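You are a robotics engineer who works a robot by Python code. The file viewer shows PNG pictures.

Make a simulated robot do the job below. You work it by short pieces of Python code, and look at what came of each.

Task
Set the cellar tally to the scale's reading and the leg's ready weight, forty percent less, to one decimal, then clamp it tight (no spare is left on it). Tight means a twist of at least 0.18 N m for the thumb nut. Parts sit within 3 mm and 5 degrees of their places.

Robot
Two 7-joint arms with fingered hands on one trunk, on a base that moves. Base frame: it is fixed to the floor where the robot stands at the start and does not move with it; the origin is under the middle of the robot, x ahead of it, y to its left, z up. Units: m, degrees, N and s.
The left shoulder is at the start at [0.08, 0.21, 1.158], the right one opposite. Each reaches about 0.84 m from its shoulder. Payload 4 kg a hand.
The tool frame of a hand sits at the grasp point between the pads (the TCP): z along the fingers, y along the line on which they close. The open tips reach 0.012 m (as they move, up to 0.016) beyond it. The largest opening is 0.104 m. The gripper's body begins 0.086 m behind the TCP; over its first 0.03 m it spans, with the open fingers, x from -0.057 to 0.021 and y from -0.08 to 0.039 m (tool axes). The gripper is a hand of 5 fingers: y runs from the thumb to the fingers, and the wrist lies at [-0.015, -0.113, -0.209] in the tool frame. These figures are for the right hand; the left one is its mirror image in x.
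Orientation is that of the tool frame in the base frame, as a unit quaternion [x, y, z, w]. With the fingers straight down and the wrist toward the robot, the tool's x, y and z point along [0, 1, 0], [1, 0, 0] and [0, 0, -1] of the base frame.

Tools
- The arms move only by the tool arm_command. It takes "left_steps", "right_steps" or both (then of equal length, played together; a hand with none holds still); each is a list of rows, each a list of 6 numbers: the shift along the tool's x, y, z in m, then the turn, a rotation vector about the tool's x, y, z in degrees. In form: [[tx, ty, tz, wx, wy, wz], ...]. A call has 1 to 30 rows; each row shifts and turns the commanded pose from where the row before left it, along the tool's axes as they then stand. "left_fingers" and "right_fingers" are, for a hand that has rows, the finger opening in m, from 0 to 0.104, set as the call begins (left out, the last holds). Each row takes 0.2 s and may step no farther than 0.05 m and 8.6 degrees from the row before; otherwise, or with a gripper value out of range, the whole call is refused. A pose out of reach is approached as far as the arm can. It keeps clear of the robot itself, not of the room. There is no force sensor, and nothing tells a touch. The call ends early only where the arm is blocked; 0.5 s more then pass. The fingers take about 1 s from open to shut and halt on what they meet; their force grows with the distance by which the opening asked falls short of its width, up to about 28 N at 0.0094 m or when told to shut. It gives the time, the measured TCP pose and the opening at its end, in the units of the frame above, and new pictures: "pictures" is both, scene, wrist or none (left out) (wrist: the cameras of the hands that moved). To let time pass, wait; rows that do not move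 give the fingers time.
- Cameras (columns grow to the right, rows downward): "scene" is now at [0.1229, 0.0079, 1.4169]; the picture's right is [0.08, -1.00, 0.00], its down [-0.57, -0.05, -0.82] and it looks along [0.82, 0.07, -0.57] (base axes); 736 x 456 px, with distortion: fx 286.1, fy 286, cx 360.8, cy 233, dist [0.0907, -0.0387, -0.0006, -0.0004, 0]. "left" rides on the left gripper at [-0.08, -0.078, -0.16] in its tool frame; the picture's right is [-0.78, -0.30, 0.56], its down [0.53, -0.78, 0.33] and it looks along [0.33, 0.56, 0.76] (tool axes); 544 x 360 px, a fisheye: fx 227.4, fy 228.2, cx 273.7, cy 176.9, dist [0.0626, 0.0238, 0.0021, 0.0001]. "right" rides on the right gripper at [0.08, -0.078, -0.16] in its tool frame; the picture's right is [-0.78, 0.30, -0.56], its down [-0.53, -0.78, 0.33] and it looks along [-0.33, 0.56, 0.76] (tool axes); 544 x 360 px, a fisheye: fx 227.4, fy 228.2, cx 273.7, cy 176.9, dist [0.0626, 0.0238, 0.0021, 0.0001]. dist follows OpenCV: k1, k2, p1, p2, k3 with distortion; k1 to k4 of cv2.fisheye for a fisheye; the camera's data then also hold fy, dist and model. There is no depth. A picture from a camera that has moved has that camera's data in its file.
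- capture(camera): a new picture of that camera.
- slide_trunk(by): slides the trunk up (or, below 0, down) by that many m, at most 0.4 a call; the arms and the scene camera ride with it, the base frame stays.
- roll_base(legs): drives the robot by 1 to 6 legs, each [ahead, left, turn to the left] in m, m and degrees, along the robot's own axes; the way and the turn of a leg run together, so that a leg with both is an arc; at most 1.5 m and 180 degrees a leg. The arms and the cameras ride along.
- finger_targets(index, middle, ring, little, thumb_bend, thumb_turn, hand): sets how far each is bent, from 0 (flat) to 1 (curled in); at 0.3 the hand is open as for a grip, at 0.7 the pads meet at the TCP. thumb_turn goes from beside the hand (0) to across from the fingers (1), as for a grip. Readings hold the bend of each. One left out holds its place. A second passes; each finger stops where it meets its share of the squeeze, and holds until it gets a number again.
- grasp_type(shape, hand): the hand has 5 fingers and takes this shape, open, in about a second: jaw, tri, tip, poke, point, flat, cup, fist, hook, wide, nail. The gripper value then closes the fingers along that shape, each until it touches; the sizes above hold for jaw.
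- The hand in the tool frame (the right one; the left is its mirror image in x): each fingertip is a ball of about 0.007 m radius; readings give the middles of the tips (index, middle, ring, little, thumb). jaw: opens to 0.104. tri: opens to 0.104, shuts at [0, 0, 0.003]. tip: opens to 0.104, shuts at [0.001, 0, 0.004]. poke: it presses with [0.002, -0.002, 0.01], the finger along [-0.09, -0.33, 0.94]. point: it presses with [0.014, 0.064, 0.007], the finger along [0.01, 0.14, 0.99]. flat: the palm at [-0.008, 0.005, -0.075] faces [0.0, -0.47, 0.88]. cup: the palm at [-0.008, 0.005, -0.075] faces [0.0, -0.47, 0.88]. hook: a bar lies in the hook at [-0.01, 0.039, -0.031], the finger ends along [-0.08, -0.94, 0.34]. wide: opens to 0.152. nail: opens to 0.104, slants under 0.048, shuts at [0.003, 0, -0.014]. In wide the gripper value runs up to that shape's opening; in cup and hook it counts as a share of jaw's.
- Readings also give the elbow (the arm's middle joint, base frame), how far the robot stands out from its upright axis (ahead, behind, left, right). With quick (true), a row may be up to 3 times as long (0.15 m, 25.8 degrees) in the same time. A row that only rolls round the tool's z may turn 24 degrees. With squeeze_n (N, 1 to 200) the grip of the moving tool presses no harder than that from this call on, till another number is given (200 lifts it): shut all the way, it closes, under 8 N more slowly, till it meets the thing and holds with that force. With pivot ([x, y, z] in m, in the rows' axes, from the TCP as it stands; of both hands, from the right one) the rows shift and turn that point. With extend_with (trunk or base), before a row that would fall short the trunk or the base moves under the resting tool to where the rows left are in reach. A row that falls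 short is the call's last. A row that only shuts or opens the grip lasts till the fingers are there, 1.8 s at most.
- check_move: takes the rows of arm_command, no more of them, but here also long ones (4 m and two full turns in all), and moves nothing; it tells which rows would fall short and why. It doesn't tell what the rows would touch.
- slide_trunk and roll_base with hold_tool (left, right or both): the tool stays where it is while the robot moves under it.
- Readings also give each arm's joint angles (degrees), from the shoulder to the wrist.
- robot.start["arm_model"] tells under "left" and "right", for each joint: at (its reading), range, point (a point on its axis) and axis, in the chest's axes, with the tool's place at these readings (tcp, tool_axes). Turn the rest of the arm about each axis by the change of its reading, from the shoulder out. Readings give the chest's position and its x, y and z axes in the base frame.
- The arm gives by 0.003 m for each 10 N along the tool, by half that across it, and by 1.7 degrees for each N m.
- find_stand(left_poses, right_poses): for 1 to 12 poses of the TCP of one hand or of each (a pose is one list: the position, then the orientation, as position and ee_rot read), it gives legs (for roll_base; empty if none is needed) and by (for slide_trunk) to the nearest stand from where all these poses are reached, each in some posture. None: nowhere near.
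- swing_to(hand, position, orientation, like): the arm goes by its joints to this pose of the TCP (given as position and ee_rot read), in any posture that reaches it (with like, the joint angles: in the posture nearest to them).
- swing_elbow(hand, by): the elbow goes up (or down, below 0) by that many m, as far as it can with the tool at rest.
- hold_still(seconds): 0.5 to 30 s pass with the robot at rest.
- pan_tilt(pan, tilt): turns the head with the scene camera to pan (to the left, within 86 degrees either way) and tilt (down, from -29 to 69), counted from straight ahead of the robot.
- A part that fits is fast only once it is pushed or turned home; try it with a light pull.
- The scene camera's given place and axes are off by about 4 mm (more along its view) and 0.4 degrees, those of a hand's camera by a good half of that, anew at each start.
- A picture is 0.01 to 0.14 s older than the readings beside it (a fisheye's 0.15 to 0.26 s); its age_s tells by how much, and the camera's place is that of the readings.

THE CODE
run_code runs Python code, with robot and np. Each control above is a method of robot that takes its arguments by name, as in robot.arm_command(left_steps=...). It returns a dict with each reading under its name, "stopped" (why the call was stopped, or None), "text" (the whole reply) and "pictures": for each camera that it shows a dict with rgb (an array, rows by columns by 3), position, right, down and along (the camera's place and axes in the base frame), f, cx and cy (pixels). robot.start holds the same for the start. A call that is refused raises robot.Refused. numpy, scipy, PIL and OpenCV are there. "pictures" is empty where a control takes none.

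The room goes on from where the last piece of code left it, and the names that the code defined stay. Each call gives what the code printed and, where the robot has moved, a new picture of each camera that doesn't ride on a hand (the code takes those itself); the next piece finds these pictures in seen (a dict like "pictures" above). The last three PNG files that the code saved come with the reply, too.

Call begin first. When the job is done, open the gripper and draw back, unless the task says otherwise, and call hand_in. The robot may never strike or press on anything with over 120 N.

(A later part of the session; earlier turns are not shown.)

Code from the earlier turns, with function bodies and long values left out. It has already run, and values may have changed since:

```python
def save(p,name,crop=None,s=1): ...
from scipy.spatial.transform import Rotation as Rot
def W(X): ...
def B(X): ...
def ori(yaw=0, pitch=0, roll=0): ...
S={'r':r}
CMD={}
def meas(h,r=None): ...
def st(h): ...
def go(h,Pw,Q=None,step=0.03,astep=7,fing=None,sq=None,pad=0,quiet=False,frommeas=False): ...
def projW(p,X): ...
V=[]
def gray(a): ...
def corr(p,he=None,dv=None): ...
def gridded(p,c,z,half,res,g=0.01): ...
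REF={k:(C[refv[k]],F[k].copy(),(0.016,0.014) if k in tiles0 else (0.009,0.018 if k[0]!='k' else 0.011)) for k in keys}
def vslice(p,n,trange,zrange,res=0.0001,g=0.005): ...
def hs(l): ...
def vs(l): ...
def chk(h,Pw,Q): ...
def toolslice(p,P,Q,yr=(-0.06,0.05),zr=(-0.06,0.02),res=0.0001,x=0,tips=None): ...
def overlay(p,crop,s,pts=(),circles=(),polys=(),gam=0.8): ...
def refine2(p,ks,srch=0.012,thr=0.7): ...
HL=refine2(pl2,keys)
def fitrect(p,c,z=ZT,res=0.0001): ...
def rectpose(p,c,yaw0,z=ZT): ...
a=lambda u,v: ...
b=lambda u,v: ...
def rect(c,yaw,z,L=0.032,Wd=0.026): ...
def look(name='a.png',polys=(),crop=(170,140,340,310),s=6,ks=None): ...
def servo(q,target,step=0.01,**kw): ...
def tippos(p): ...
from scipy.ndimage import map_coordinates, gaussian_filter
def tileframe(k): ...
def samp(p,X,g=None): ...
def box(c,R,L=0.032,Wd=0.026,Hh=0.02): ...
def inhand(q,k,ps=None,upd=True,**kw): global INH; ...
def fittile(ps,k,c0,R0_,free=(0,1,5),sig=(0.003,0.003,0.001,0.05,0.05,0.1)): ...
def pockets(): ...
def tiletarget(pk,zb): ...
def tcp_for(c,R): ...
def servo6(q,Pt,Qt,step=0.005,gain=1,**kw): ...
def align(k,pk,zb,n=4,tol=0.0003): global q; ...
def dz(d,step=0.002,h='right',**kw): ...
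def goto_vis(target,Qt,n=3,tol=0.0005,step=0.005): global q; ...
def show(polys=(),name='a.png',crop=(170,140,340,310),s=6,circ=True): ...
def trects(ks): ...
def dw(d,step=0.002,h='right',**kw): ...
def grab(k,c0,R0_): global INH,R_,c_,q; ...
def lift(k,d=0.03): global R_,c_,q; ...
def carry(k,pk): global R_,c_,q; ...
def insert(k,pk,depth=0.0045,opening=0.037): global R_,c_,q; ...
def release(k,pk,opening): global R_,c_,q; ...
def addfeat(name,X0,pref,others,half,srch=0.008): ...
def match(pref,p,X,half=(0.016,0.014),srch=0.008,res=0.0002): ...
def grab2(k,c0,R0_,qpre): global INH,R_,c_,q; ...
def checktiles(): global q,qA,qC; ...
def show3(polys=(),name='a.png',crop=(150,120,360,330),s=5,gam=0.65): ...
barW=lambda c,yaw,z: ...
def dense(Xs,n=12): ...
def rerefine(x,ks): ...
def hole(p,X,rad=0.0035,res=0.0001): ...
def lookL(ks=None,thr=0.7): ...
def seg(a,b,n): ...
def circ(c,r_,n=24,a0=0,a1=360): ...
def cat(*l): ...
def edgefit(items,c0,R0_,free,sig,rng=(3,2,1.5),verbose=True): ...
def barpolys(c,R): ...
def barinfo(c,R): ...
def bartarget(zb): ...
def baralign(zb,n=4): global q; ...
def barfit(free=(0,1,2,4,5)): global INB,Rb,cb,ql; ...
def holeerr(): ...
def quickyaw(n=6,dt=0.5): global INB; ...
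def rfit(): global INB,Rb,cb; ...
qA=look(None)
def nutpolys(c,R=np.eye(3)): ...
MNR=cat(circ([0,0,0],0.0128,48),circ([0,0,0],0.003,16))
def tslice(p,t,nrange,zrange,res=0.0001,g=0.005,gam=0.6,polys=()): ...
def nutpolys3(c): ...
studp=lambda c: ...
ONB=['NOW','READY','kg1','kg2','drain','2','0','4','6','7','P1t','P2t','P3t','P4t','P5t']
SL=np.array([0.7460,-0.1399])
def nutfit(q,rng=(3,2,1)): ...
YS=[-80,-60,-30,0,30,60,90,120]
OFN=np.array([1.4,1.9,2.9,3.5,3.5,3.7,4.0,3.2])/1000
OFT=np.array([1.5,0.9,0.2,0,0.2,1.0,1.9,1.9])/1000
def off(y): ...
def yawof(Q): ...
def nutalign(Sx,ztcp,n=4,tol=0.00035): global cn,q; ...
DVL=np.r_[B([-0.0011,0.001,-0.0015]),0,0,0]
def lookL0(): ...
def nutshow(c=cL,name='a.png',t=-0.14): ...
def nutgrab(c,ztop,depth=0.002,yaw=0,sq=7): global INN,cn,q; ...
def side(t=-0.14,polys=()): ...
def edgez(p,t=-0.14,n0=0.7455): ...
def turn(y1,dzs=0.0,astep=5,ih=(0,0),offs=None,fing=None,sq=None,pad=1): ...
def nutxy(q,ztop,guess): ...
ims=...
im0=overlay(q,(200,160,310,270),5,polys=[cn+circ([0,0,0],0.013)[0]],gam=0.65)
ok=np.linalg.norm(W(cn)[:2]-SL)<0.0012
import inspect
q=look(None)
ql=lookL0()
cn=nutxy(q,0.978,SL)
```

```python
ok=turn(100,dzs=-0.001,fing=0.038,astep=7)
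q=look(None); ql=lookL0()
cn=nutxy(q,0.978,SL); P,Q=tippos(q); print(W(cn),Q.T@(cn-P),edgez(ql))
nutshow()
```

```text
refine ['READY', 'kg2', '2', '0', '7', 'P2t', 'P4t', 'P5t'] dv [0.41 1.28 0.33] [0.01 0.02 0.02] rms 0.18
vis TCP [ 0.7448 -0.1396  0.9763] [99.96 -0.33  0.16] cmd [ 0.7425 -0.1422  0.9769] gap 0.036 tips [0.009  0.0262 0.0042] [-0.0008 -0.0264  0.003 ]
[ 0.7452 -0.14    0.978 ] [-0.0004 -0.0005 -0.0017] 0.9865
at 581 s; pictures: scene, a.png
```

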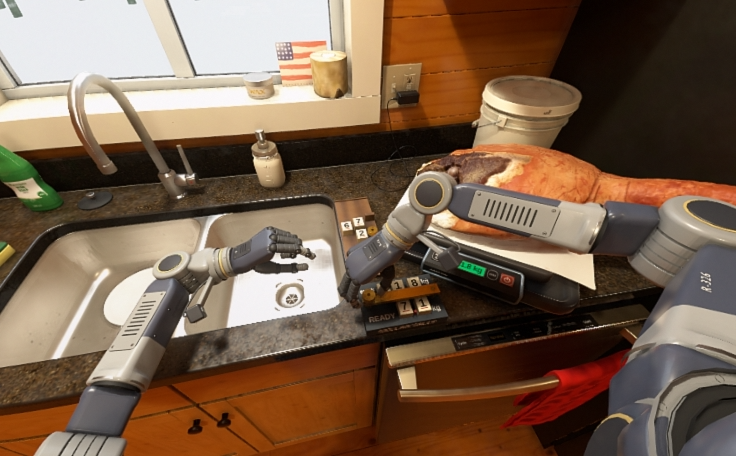

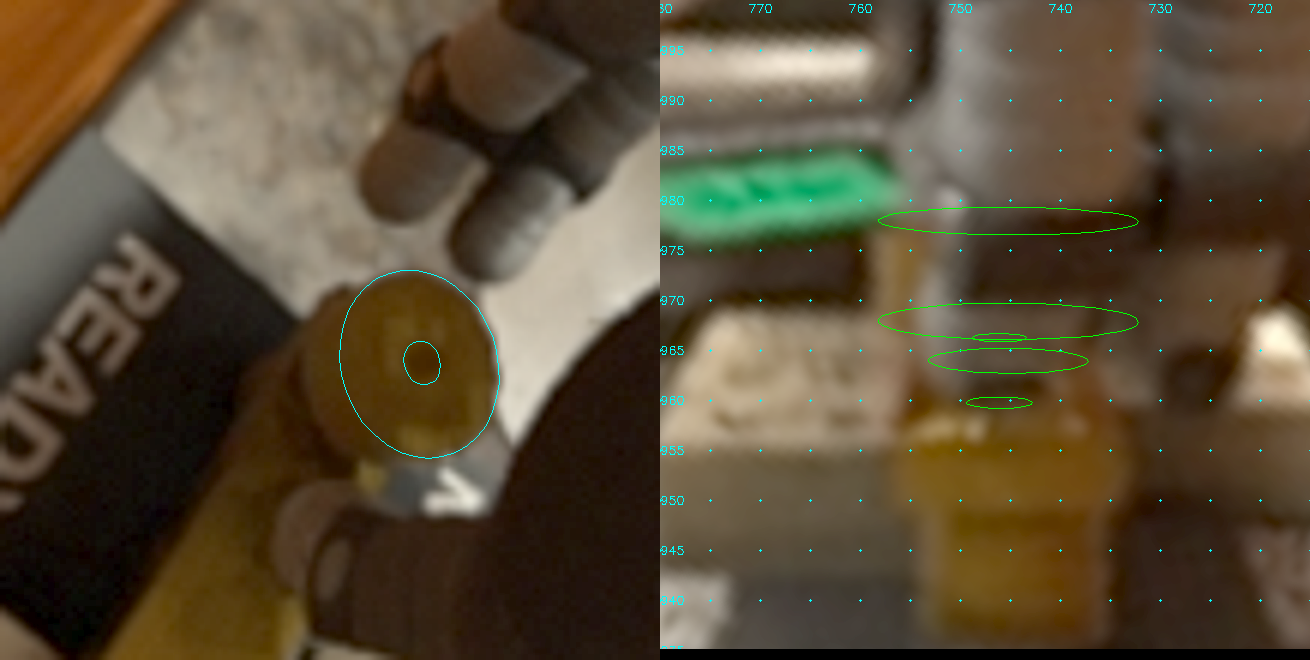

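```python
go('right',None,fing=0.0,sq=6,pad=1,quiet=True); print('gap',S['r']['right_finger_gap'],S['r']['right_fingertips'])
ok=turn(0,dzs=-0.0007,astep=6)
q=look(None); ql=lookL0()
cn=nutxy(q,0.9775,SL); P,Q=tippos(q); print(W(cn),Q.T@(cn-P),edgez(ql))
nutshow()
```

```text
gap 0.019 [[0.0093, 0.0152, 0.0039], [-0.0085, 0.0166, 0.0047], [-0.024, -0.007, -0.0578], [-0.0368, -0.0077, -0.0646], [-0.0004, -0.0186, 0.0024]]
refine ['READY', '2', '0', '4', '6', '7', 'P5t'] dv [-0.69 -0.95 -0.07] [-0.   -0.   -0.16] rms 0.06
vis TCP [ 0.7459 -0.1397  0.9758] [-0.16 -0.33  0.13] cmd [ 0.7427 -0.1403  0.9762] gap 0.0177 tips [0.0093 0.0152 0.0039] [ 0.0004 -0.0176  0.0031]
[ 0.7459 -0.1399  0.9775] [-0.0002  0.     -0.0017] 0.9755
at 588 s; pictures: scene, a.png
```

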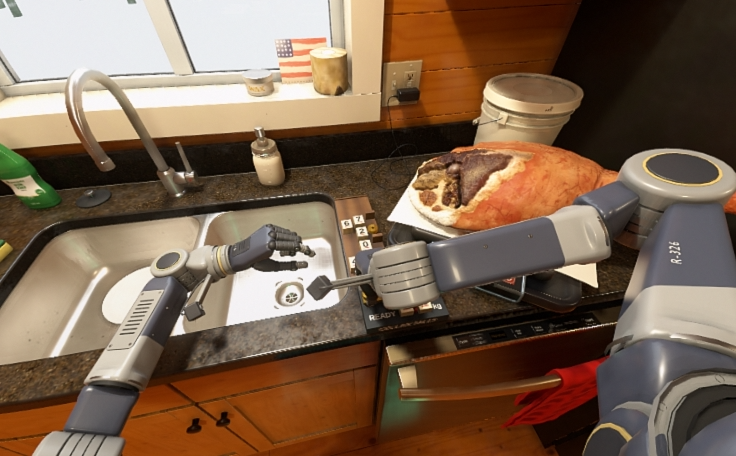

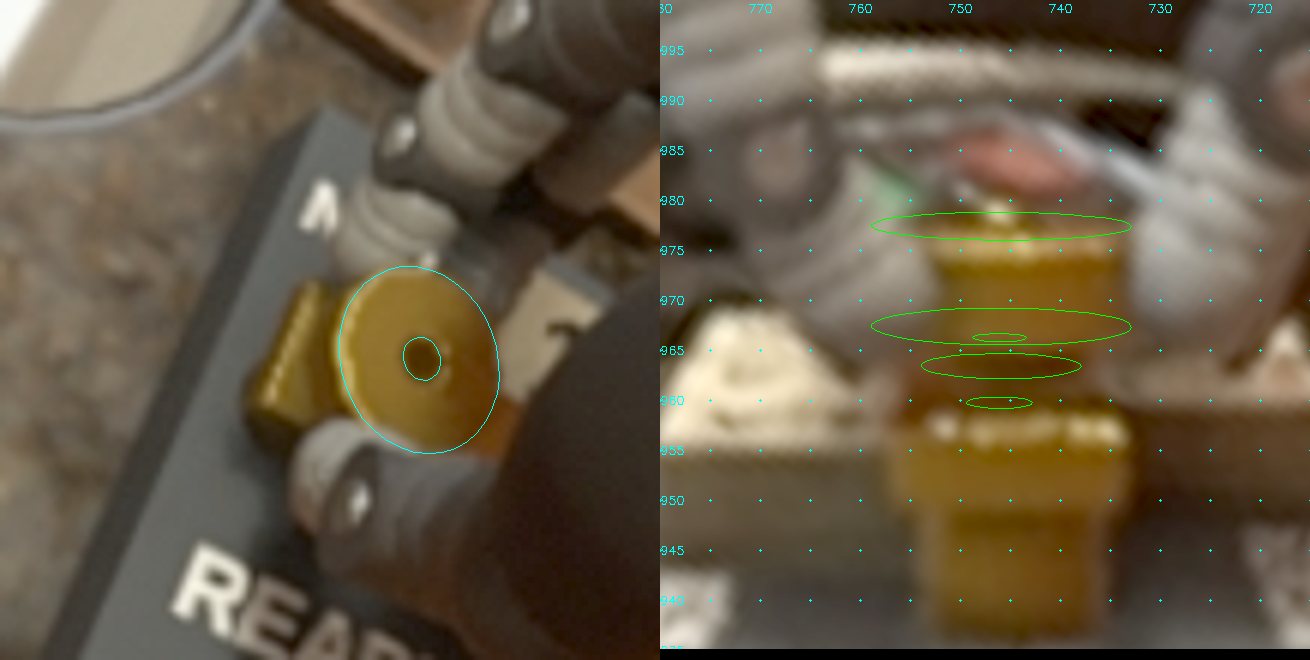

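```python
def edgez2(p,t=-0.14,n0=0.7455,hw=0.004,zr=(0.964,0.9795)):
    zs=np.arange(zr[0],zr[1],0.00005); g=gray(p['rgb'])
    X=np.array([[n,t,z] for z in zs for n in n0+np.arange(-hw,hw+1e-4,0.001)]); m=projW(p,X)
    v=map_coordinates(g,[m[:,1],m[:,0]],order=3).reshape(len(zs),-1).mean(1); return zs,v
LOG=[]
TOT=175
def stroke(y0=110,y1=-75,sq=6,dzs=-0.0006,zc=None,offs=None,look0=True):
    # from wherever (open or closed): open, wind, grip, turn
    global TOT,q,ql,cn
    go('right',None,fing=0.038,pad=1,quiet=True)
    dzz=0 if zc is None else zc-W(CMD['right'][0])[2]
    if look0:
        if not turn(0,dzs=dzz,astep=8,offs=offs): return False
        dzz=0
        q=look(None); ql=lookL0(); print('TOT',TOT,'edgez',edgez(ql))
        LOG.append((TOT,edgez(ql)))
    if not turn(y0,dzs=dzz,astep=8,offs=offs): return False
    go('right',None,fing=0.0,sq=sq,pad=1,quiet=True); g0=S['r']['right_finger_gap']
    if not turn(y1,dzs=dzs,astep=7,offs=offs): return False
    TOT+=y0-y1
    r=S['r']; print('gap',g0,r['right_finger_gap'],'yaw meas',round(yawof(meas('right')[1]),1),'tips',r['right_fingertips'][0],r['right_fingertips'][1],r['right_fingertips'][4])
    return True
ok=turn(-75,dzs=-0.0002,astep=6); TOT=250
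for i in range(2):
    if not stroke(zc=0.9762-0.0004*i): break
go('right',None,fing=0.038,pad=1,quiet=True); turn(0,astep=8)
q=look(None); ql=lookL0()
cn=nutxy(q,0.9765,SL); P,Q=tippos(q); print(W(cn),Q.T@(cn-P),TOT,edgez(ql))
nutshow()
```

```text
refine ['drain', '2', '0', '4', '6', '7', 'P5t'] dv [ 0.41 -0.08 -1.25] [ 0.05  0.04 -0.  ] rms 0.08
vis TCP [ 0.7445 -0.1396  0.9758] [-0.06 -0.26 -0.2 ] cmd [ 0.7427 -0.1403  0.9762] gap 0.0372 tips [0.0086 0.0259 0.0039] [-0.0003 -0.0271  0.003 ]
TOT 250 edgez 0.9752
gap 0.0181 0.0185 yaw meas -74.9 tips [0.0076, 0.0152, 0.0037] [-0.0094, 0.0166, 0.0044] [-0.0015, -0.0176, 0.0028]
refine ['drain', '2', '0', '4', '6', '7', 'P5t'] dv [0.04 0.09 0.16] [0.01 0.09 0.1 ] rms 0.07
vis TCP [ 0.7445 -0.1395  0.9754] [-0.21 -0.13 -0.25] cmd [ 0.7427 -0.1403  0.9758] gap 0.0364 tips [0.0093 0.0262 0.0036] [ 0.     -0.0268  0.0036]
TOT 435 edgez 0.9747
gap 0.0183 0.0166 yaw meas -75.2 tips [0.0092, 0.0147, 0.0045] [-0.0097, 0.0166, 0.004] [-0.0008, -0.0189, 0.0026]
refine ['drain', '2', '4', '6', '7', 'P5t'] dv [-0.02 -1.29 -0.35] [ 0.01  0.05 -0.02] rms 0.07
vis TCP [ 0.7448 -0.1397  0.9756] [ 0.11 -0.02 -0.  ] cmd [ 0.7427 -0.1403  0.9752] gap 0.0378 tips [0.0092 0.0254 0.0044] [ 0.0003 -0.027   0.0034]
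[ 0.7446 -0.1396  0.9765] [ 0.0001 -0.0003 -0.0009] 620 0.9742
at 628 s; pictures: scene, a.png
```

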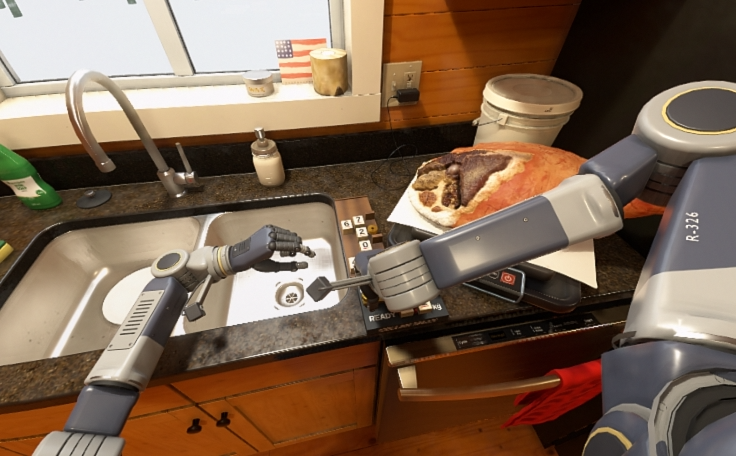

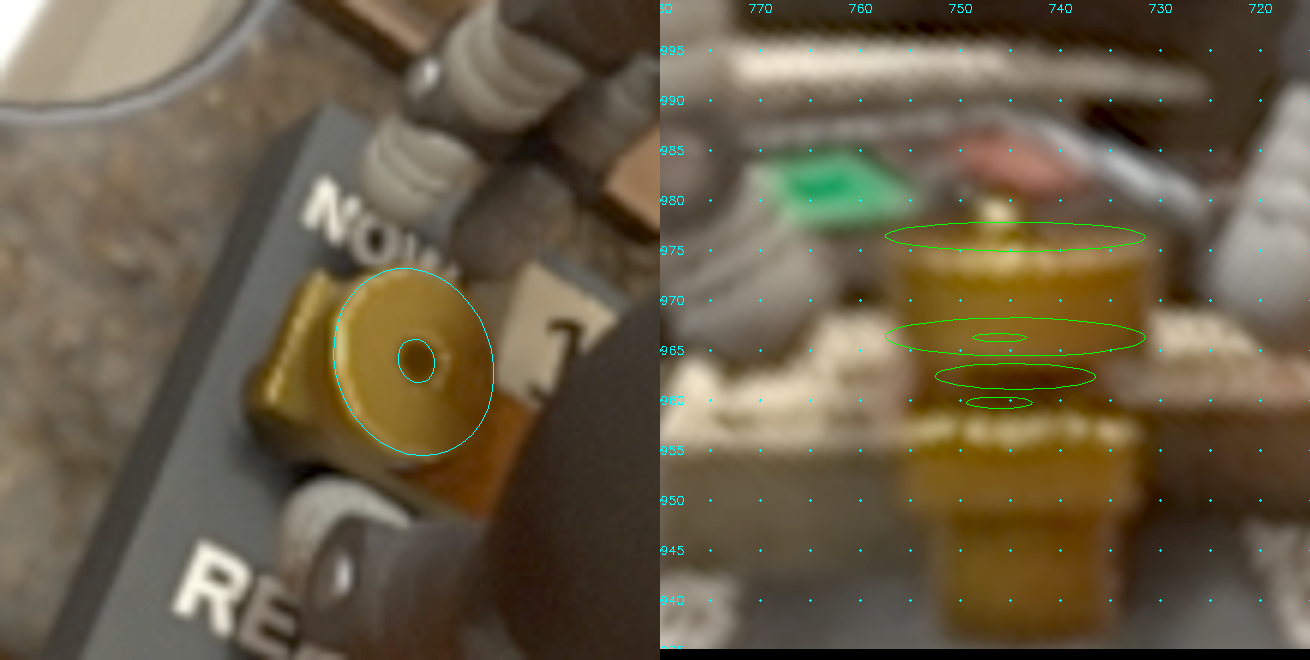

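```python
Ls=[p for p in V if p['h']=='left']
print(len(Ls))
a=Ls[-6]['rgb']; b=Ls[-1]['rgb']
import cv2
def cr(im,c=(330,150,450,250),s=6): return cv2.resize(im[c[1]:c[3],c[0]:c[2]],None,fx=s,fy=s,interpolation=cv2.INTER_CUBIC)
save(hs([cr(a),cr(b)]),'a.png')
ga=gray(a).astype(np.float32); gb=gray(b).astype(np.float32)
save(cr(np.clip(np.dstack([ga,gb,gb])/255,0,1).__pow__(0.6).__mul__(255).astype(np.uint8),s=9),'b.png')
print(ONB)
print({k:W(v) if np.ndim(v)==1 else None for k,v in LM.items()} if 'LM' in globals() else '')
```

```text
33
['NOW', 'READY', 'kg1', 'kg2', 'drain', '2', '0', '4', '6', '7', 'P1t', 'P2t', 'P3t', 'P4t', 'P5t']
at 628 s; pictures: a.png, b.png
```

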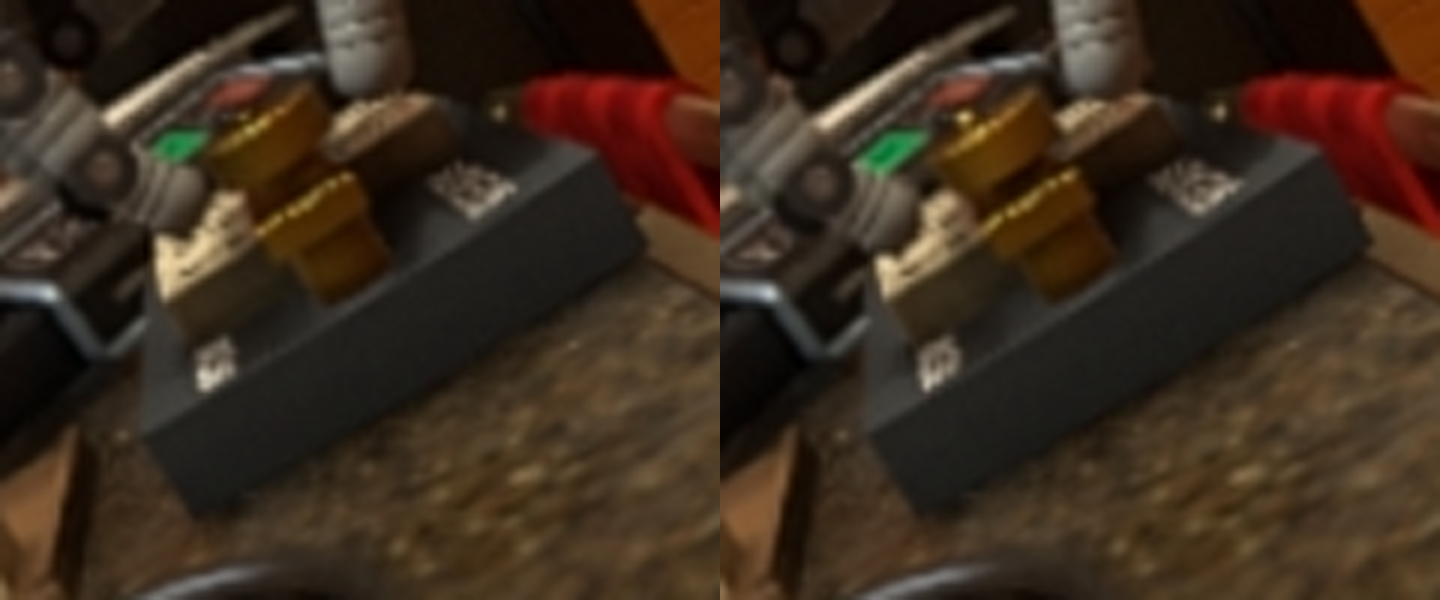

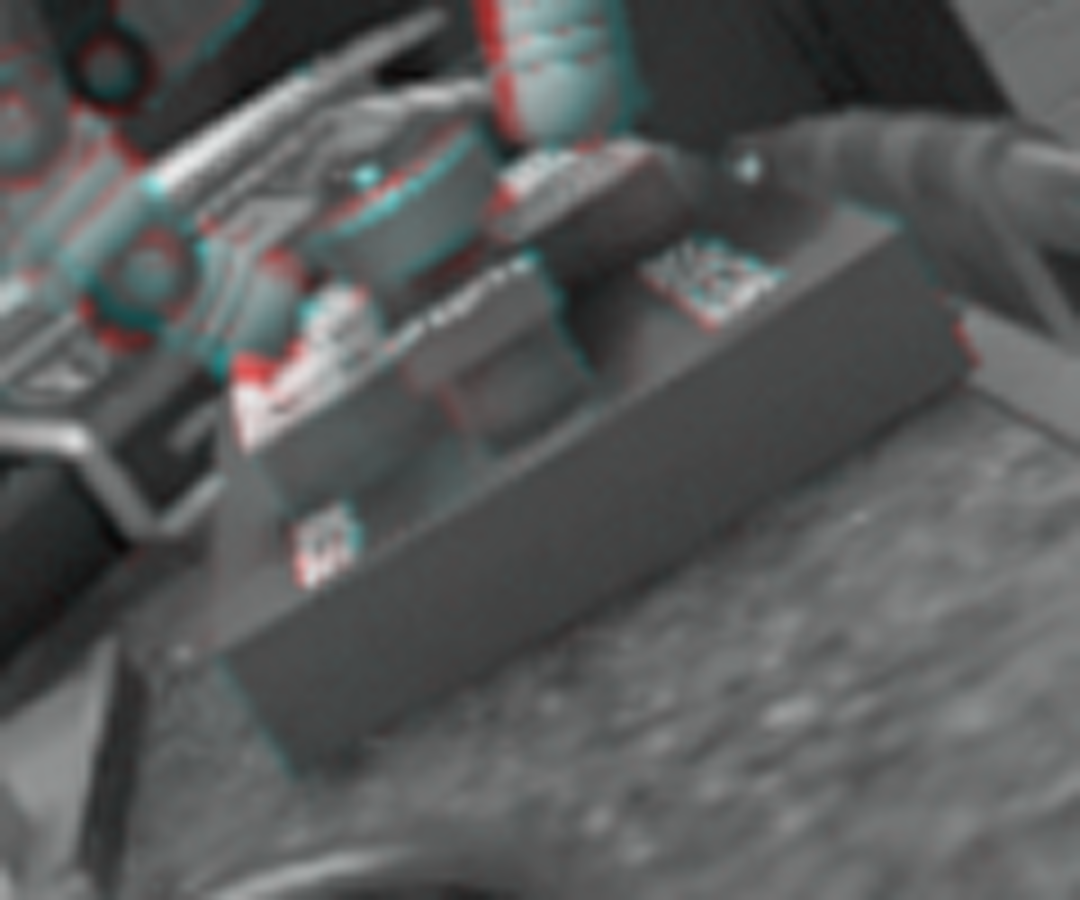

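```python
print({k:np.round(REF[k][1],4) for k in ONB})
ims=[]
for p in Ls[-6:]:
    ims.append(cv2.resize((255*(p['rgb'][150:245,340:450]/255.)**0.6).astype(np.uint8),None,fx=4,fy=4,interpolation=cv2.INTER_CUBIC))
save(vs([hs(ims[:3]),hs(ims[3:])]),'a.png')
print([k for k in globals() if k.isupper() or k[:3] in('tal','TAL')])
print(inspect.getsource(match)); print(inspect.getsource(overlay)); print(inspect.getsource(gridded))
```

```text
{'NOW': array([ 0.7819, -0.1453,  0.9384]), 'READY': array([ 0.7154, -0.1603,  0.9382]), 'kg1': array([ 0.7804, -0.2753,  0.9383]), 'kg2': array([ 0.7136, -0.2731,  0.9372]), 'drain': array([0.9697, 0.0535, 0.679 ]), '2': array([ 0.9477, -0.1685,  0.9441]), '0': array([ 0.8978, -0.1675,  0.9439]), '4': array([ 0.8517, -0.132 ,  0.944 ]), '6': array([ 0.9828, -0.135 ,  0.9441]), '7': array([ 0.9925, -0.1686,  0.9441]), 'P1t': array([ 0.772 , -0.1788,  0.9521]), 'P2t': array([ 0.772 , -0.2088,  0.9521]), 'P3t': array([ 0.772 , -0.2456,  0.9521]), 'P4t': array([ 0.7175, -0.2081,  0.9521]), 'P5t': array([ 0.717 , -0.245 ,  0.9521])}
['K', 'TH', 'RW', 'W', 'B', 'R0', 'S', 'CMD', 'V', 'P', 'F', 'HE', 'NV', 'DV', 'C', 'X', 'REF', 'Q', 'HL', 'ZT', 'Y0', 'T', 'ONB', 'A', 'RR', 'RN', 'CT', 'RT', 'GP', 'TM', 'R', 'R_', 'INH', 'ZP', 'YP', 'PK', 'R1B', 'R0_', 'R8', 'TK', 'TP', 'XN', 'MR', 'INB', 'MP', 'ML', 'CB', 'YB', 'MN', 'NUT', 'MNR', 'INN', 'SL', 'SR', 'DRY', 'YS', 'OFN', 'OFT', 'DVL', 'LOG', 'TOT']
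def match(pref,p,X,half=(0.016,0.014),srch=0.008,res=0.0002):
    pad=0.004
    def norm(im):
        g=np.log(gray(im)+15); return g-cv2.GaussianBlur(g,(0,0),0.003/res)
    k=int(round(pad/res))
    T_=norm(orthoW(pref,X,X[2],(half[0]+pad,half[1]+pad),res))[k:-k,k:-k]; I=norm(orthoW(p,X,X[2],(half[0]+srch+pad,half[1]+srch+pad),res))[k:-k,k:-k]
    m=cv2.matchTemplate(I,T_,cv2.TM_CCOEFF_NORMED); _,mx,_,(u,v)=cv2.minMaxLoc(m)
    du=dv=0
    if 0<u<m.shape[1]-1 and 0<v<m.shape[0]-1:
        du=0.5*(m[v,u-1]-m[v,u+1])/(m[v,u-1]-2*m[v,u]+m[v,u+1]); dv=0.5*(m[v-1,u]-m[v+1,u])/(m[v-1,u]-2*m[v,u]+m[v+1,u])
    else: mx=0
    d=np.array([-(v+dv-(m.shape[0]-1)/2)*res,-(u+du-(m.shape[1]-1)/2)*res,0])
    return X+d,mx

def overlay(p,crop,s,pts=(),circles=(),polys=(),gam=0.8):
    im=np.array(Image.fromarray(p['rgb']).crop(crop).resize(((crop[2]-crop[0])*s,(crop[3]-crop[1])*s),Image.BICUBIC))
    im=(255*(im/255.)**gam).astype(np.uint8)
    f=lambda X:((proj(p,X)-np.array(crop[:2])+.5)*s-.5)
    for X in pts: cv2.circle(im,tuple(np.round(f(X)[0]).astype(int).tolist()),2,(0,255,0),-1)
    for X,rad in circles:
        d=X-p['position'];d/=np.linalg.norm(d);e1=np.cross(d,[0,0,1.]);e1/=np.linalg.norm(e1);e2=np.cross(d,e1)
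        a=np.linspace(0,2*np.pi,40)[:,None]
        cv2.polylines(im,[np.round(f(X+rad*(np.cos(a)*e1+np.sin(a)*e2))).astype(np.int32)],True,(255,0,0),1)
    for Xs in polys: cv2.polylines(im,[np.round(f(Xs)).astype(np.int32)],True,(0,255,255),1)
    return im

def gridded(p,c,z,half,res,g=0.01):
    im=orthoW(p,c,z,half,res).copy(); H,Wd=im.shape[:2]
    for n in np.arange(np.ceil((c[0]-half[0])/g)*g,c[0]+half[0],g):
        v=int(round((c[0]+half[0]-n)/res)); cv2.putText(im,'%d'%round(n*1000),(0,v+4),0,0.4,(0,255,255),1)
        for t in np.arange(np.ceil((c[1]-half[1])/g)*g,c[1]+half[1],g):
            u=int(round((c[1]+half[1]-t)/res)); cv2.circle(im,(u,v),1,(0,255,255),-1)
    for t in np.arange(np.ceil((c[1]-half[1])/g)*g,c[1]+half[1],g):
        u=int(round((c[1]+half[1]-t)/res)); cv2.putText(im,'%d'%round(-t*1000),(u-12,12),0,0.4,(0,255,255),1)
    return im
at 628 s; pictures: a.png
```

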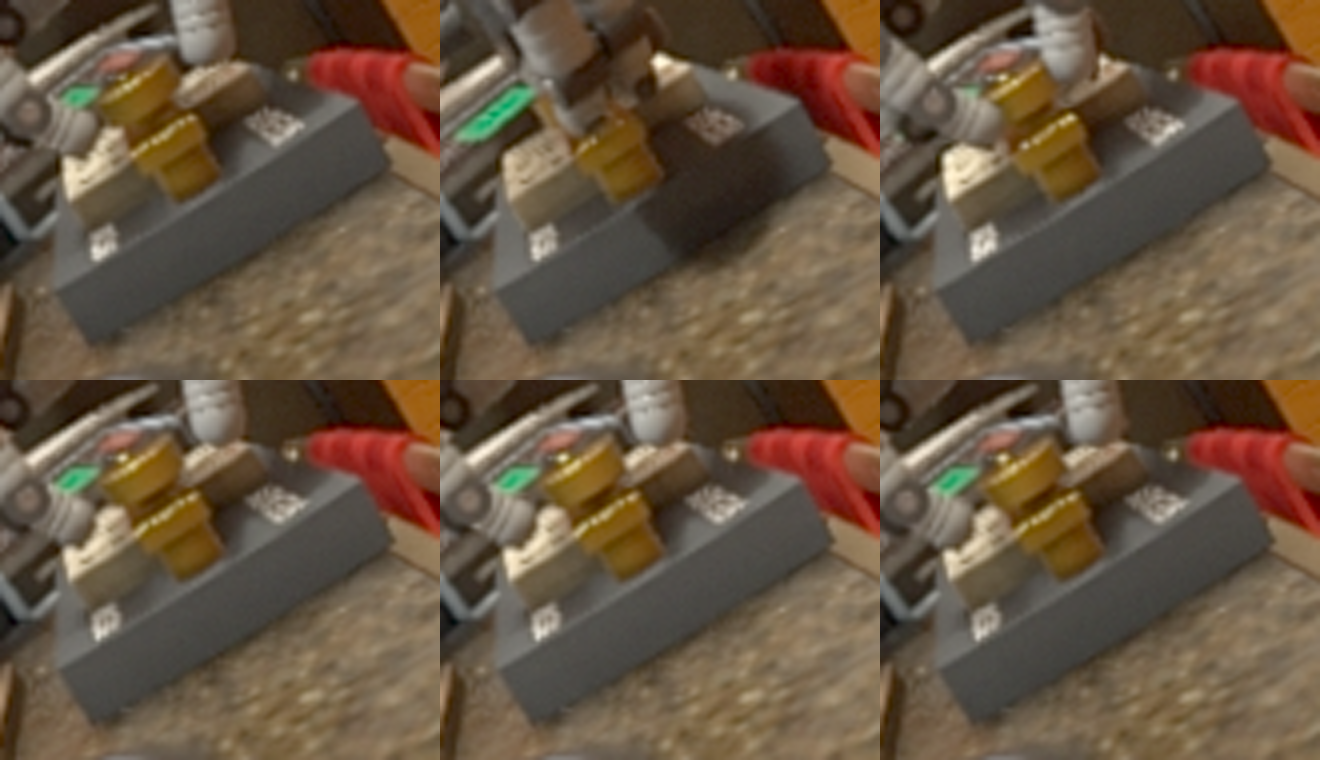

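```python
save(gridded(qA,np.array([0.755,-0.2,0.938]),0.938,(0.085,0.12),0.0002),'a.png')
save(qA['rgb'],'b.png')
```

```text
at 628 s; pictures: a.png, b.png
```

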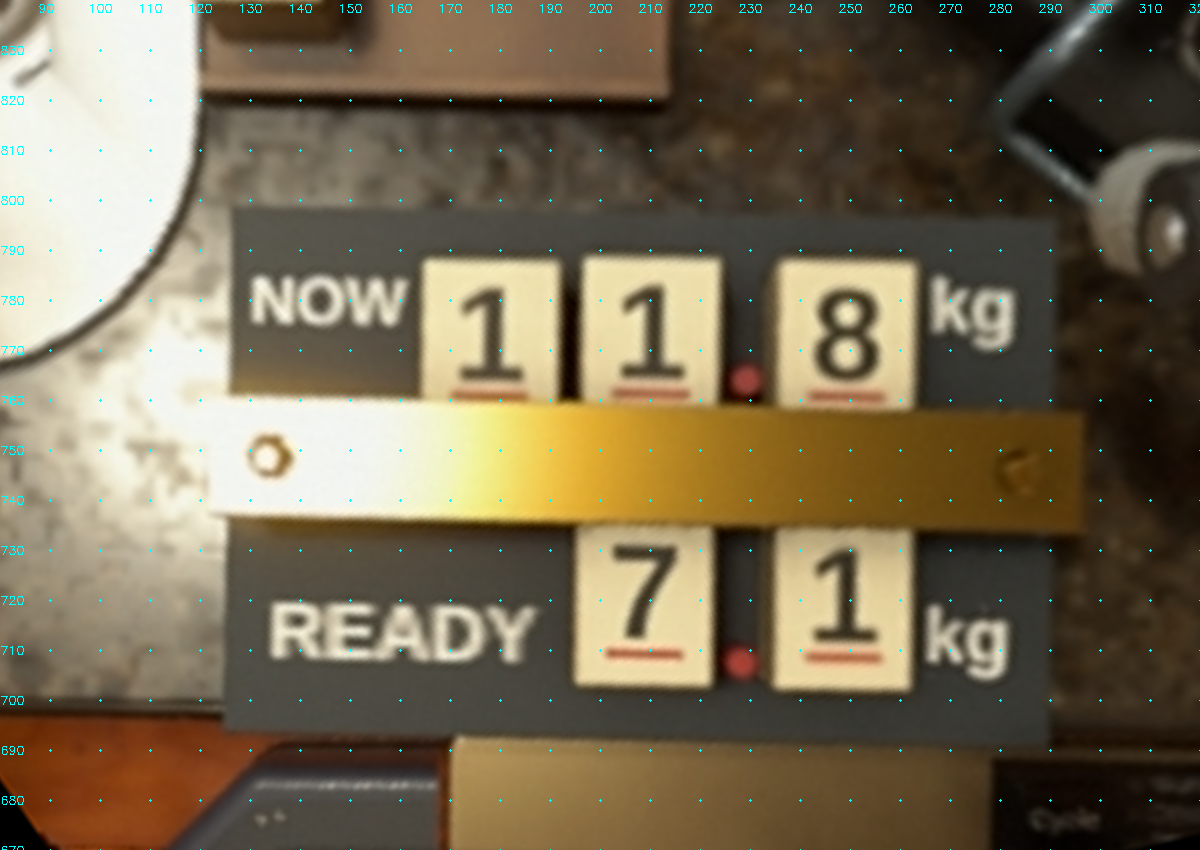

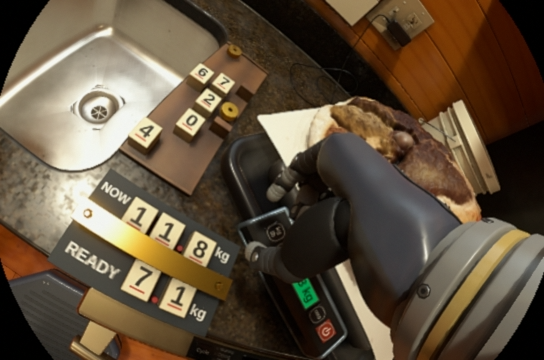

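```python
TC=np.array([[0.7985,-0.1265],[0.7962,-0.2915],[0.691,-0.2897],[0.694,-0.1247]])
cT=B(np.r_[SL,0.938])
def seg(a,b,n,lo=0.08,hi=0.92):
    a=B(np.array(a))-cT;b=B(np.array(b))-cT; s=np.linspace(lo,hi,n)[:,None]; d=(b-a)/np.linalg.norm(b-a)
    return a+s*(b-a),np.tile(d,(n,1))
z1,z0=0.938,0.914
sg=[seg([*TC[3],z1],[*TC[2],z1],20,0.03,0.7),seg([*TC[0],z1],[*TC[1],z1],12,0.03,0.4),seg([*TC[0],z0],[*TC[3],z0],16),seg([*TC[0],z0],[*TC[0],z1],6,.2,.8),seg([*TC[3],z0],[*TC[3],z1],6,.2,.8)]
MT=(np.vstack([s[0] for s in sg]),np.vstack([s[1] for s in sg]))
def corrL(p):
    pp=corr(p,HL); pp['P'],pp['Q']=p['P'],p['Q']; return corr(pp,np.zeros(6),DVL)
def boxpolys(c,R):
    top=np.array([B(np.r_[x,z1])-cT for x in TC]); bot=top+[0,0,z0-z1]
    return [c+top@R.T,c+np.array([top[0],bot[0],bot[3],top[3]])@R.T]
for p in Ls[-6:]:
    pl=corrL(p); c,R=edgefit([(pl,MT)],cT,np.eye(3),(0,1,5),(.005,)*3+(.1,)*3,rng=(3,2,1.5))
save(overlay(pl,(340,150,450,245),9,polys=boxpolys(c,R),gam=0.6),'a.png')
```

```text
edgefit n [58] med px 0.26 d [-1.04  2.67  0.  ] [0.   0.   0.31]
edgefit n [56] med px 0.42 d [-1.17  2.45  0.  ] [ 0.    0.   -0.61]
edgefit n [59] med px 0.37 d [-1.33  3.84  0.  ] [ 0.    0.   -0.28]
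edgefit n [57] med px 0.31 d [-2.06  4.44  0.  ] [0.   0.   1.22]
edgefit n [58] med px 0.3 d [-1.77  2.52  0.  ] [0.   0.   0.95]
edgefit n [56] med px 0.27 d [-2.04  3.72  0.  ] [0.   0.   1.33]
at 628 s; pictures: a.png
```

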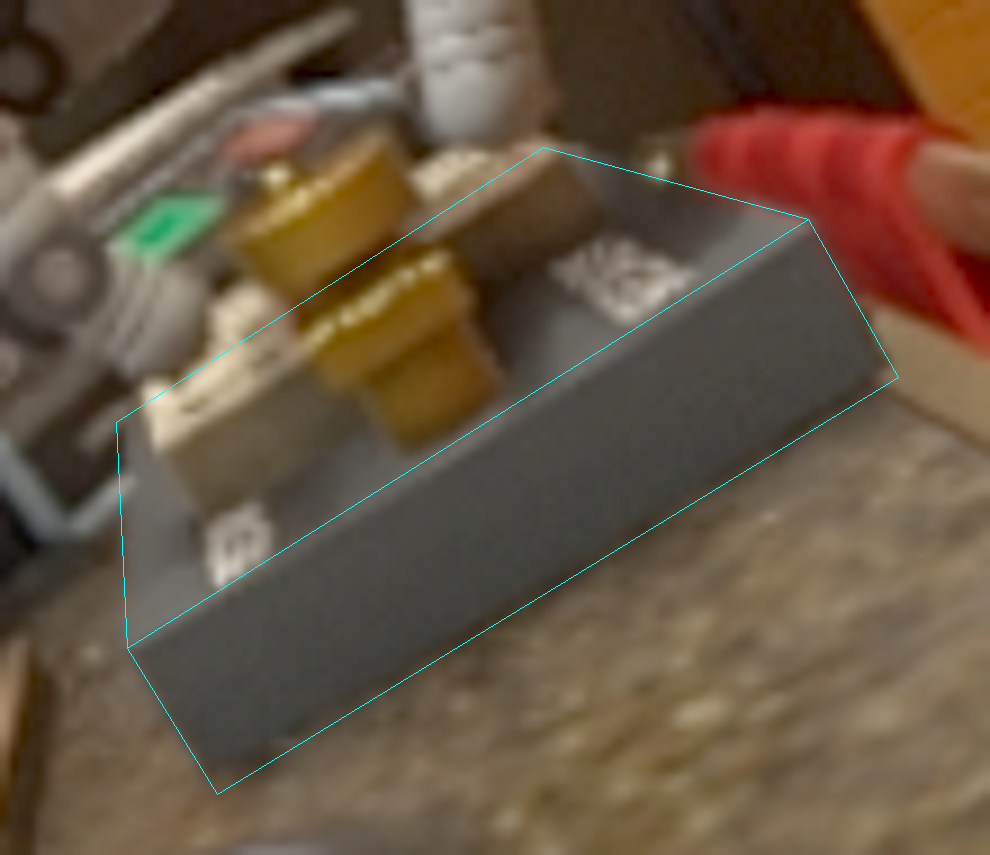

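```python
def capL():
    rr=robot.capture(camera='left'); p=rr['pictures']['left']; p['P'],p['Q']=meas('left'); p['h']='left'; return corrL(p)
def redcount(p):
    im=p['rgb'][160:182,408:432].astype(float); return int(((im[...,0]>1.9*im[...,1]+6)).sum())
c0T=cT+B(np.array([-0.002,0.003,0]))
def tallyL(p):
    c,R=edgefit([(p,MT)],c0T,Rot.from_euler('z',1,degrees=True).as_matrix(),(0,5),(.005,)*3+(.1,)*3,rng=(4,2,1.5),verbose=False)
    return round((W(c)[0]-SL[0])*1000,1),round(np.degrees(Rot.from_matrix(R).as_rotvec()[2]),1),redcount(p)
print([tallyL(corrL(p)) for p in Ls[-6:]])
def mstroke(y0=110,y1=-75,sq=5,dzs=-0.0006,zc=None,st_=12.5):
    global TOT,q,ql
    go('right',None,fing=0.038,pad=1,quiet=True)
    if not turn(y0,dzs=zc-W(CMD['right'][0])[2],astep=8): return False
    go('right',None,fing=0.0,sq=sq,pad=1,quiet=True); g0=S['r']['right_finger_gap']
    n=int(np.ceil((y0-y1)/st_)); out=[]; ok=True
    for y in np.linspace(y0,y1,n+1)[1:]:
        if not turn(y,dzs=dzs/n,astep=7,pad=0): ok=False; break
        ql=capL(); m=tallyL(ql); out.append(m)
        if m[1]<-2.5 or m[2]<0.72*RED0: print('ALARM at',y); ok=False; break
    TOT+=y0-y
    print(' '.join('%.1f/%.1f/%d'%m for m in out)); print('gap',g0,S['r']['right_finger_gap'])
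    go('right',None,fing=0.038,pad=1,quiet=True)
    if not ok: return False
    turn(0,astep=8); ql=lookL0(); LOG.append((TOT,edgez(ql,n0=0.7445))); print(LOG[-1],tallyL(ql))
    return True
RED0=redcount(Ls[-1]); print(RED0)
ok=mstroke(zc=0.9753)
q=look(None); cn=nutxy(q,0.976,SL); print(W(cn)); nutshow()
```

```text
[(np.float64(-1.1), np.float64(0.4), 208), (np.float64(-1.2), np.float64(-0.6), 183), (np.float64(-1.3), np.float64(-0.4), 204), (np.float64(-1.9), np.float64(0.9), 200), (np.float64(-1.9), np.float64(1.1), 198), (np.float64(-2.0), np.float64(1.1), 201)]
201
-2.0/-0.1/180 -1.9/0.0/175 -1.9/-0.2/175 -2.1/-0.2/183 -2.1/0.3/191 -2.2/0.5/183 -3.0/0.2/185 -1.5/1.2/192 -2.0/0.3/191 -2.4/-0.1/166 -2.4/0.3/162 -2.3/-0.4/164 -1.9/0.4/162 -2.4/0.3/176 -1.5/0.5/181
gap 0.017 0.0166
(np.float64(805.0), np.float64(0.9737)) (np.float64(-0.6), np.float64(1.2), 199)
refine ['drain', '2', '0', '4', '6', '7', 'P5t'] dv [ 0.1  -0.23  0.36] [0.03 0.01 0.02] rms 0.05
vis TCP [ 0.7443 -0.1396  0.9758] [-0.22 -0.21 -0.31] cmd [ 0.7427 -0.1403  0.9747] gap 0.0394 tips [0.0094 0.0258 0.0034] [-0.0006 -0.0268  0.002 ]
[ 0.7443 -0.1396  0.976 ]
at 650 s; pictures: scene, a.png
```

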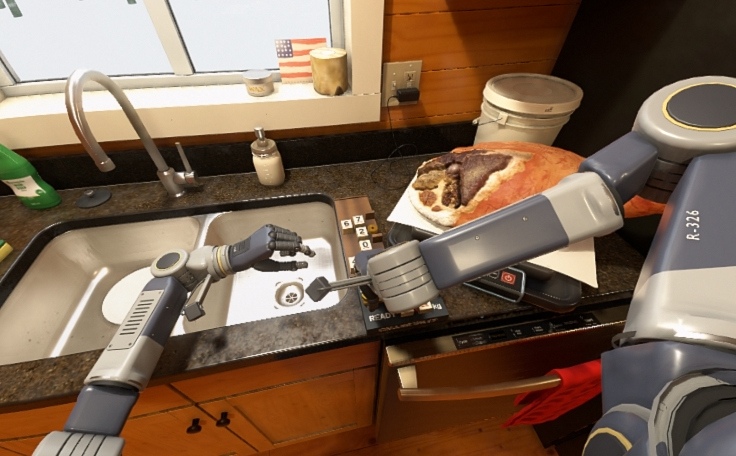

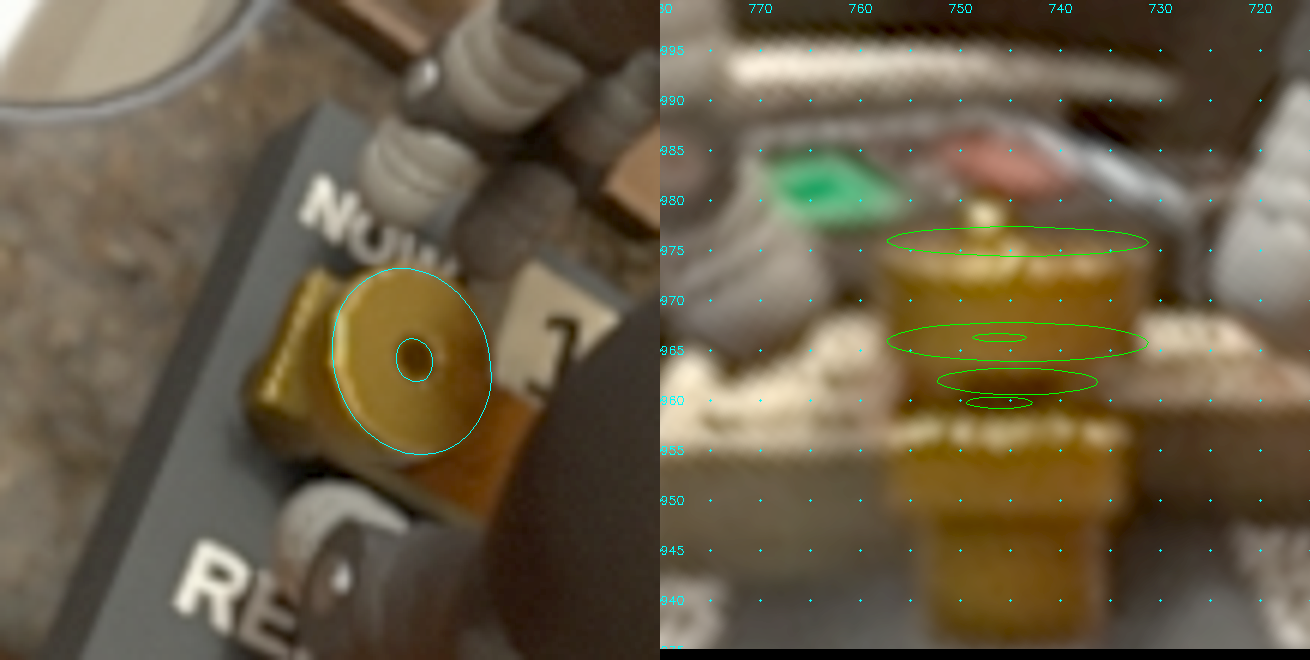

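```python
dw([0.0008,0,0])
for i in range(4):
    ok=mstroke(zc=0.9746-0.0005*i)
    if not ok or LOG[-2][1]-LOG[-1][1]<0.00025: break
q=look(None); cn=nutxy(q,LOG[-1][1]+0.0023,SL); print(W(cn)); nutshow()
```

```text
-0.5/0.1/184 -0.8/0.1/173 -1.3/0.6/172 -0.3/0.5/178 -1.2/0.4/178 -0.8/0.5/185 -1.0/0.7/187 -1.2/0.7/189 -0.7/0.6/192 -0.8/0.2/173 -3.3/0.2/157 -1.4/0.4/161 -2.3/0.8/158 -2.2/0.2/172 -1.3/0.3/183
gap 0.0174 0.019
(np.float64(990.0), np.float64(0.973)) (np.float64(-1.9), np.float64(1.1), 193)
-1.4/0.3/175 -1.7/0.5/170 -1.8/0.4/170 -1.7/0.7/175 -3.0/1.0/178 -2.1/0.9/184 -2.4/0.7/187 -2.2/1.0/189 -2.8/0.0/188 -1.8/0.6/167 -2.5/-1.7/156 -2.6/0.4/161 -2.0/1.5/169 -1.4/1.3/178 -2.3/0.8/183
gap 0.0181 0.0182
(np.float64(1175.0), np.float64(0.9723)) (np.float64(-2.2), np.float64(0.8), 200)
-2.3/0.5/173 -2.8/0.4/171 -3.0/1.4/168 -2.5/0.9/177 -2.8/0.5/179 -2.9/0.7/184 -2.7/0.8/185 -2.0/0.8/193 -2.8/-0.3/186 -2.1/0.4/171 -2.5/0.6/157 -1.6/-0.0/168 -2.8/0.2/154 -2.1/0.1/173 -1.9/0.7/180
gap 0.0177 0.0165
(np.float64(1360.0), np.float64(0.9722)) (np.float64(-1.4), np.float64(1.4), 198)
refine ['drain', '2', '0', '4', '6', '7', 'P5t'] dv [ 0.39 -0.   -0.23] [0.05 0.04 0.03] rms 0.08
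vis TCP [ 0.7438 -0.1391  0.9754] [-0.11  0.27 -0.1 ] cmd [ 0.7435 -0.1403  0.973 ] gap 0.0356 tips [0.0094 0.0259 0.0045] [-0.0002 -0.0265  0.0028]
[ 0.7439 -0.1394  0.9745]
at 719 s; pictures: scene, a.png
```

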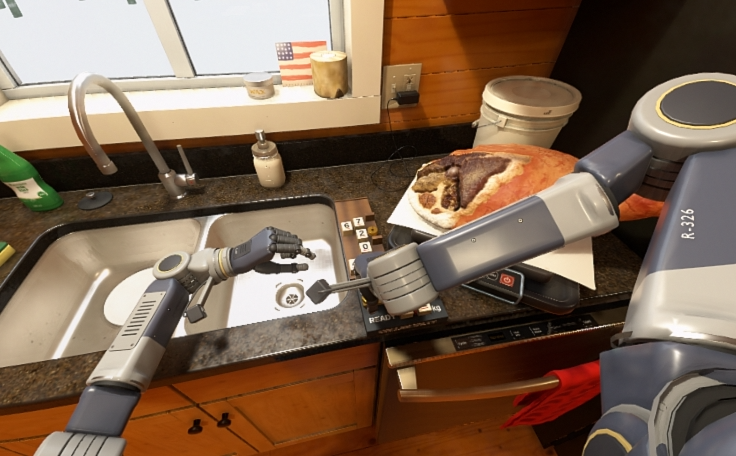

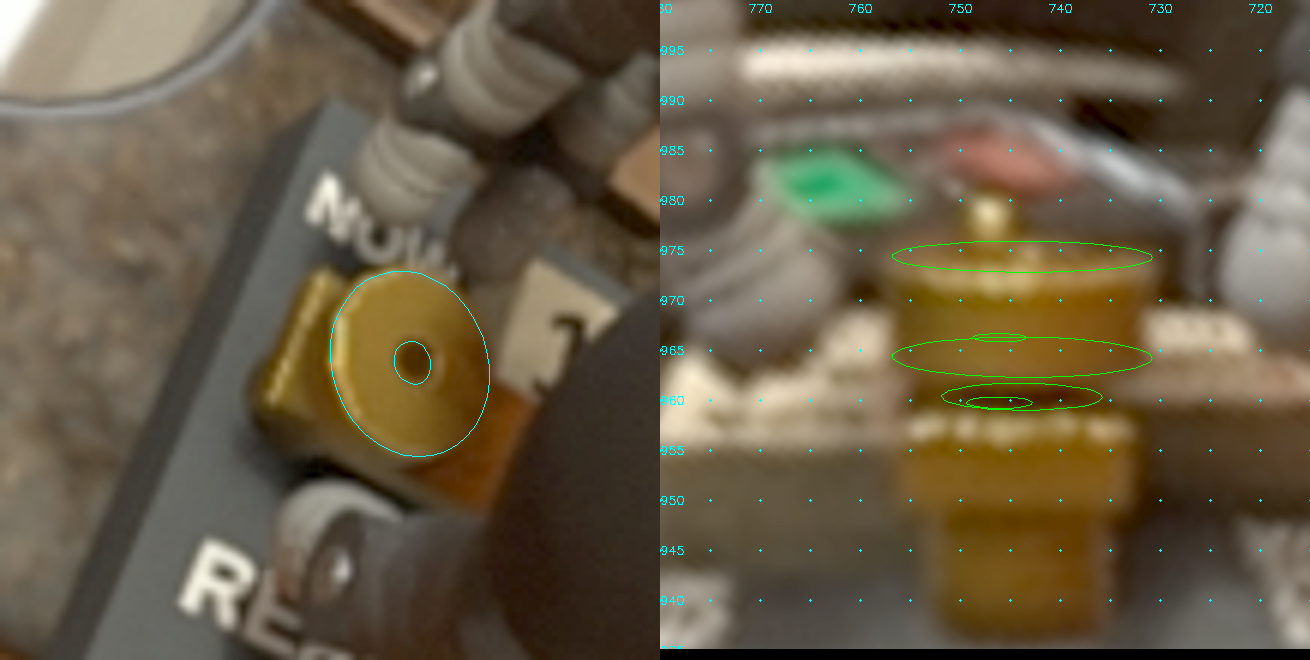

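```python
pg=corrL(Ls[-4]); po=corrL(Ls[-6])
save(hs([tslice(pg,-0.138,(0.70,0.79),(0.955,1.005)),]),'a.png')
save(hs([tslice(po,-0.138,(0.70,0.79),(0.955,1.005)),]),'b.png')
dz(0.03,step=0.01)
st('right')
r=chk('left',[0.81,0.10,1.10],ori(-75,-42,0))
```

```text
right t 720.3 W [ 0.7431 -0.138   1.0066] yaw/.. [-0.1  0.2 -0.1] gap 0.0356 J [34.6, 104.2, -100.8, 122.9, 57.9, -74.6, 97.1] stopped None
every row is in reach
left fingertips at the last pose, as now bent (base frame): [[0.767, 0.288, 1.108], [0.75, 0.336, 1.132], [0.76, 0.35, 1.136], [0.767, 0.36, 1.141], [0.754, 0.311, 1.085]]
at 720 s; pictures: scene, a.png, b.png
```

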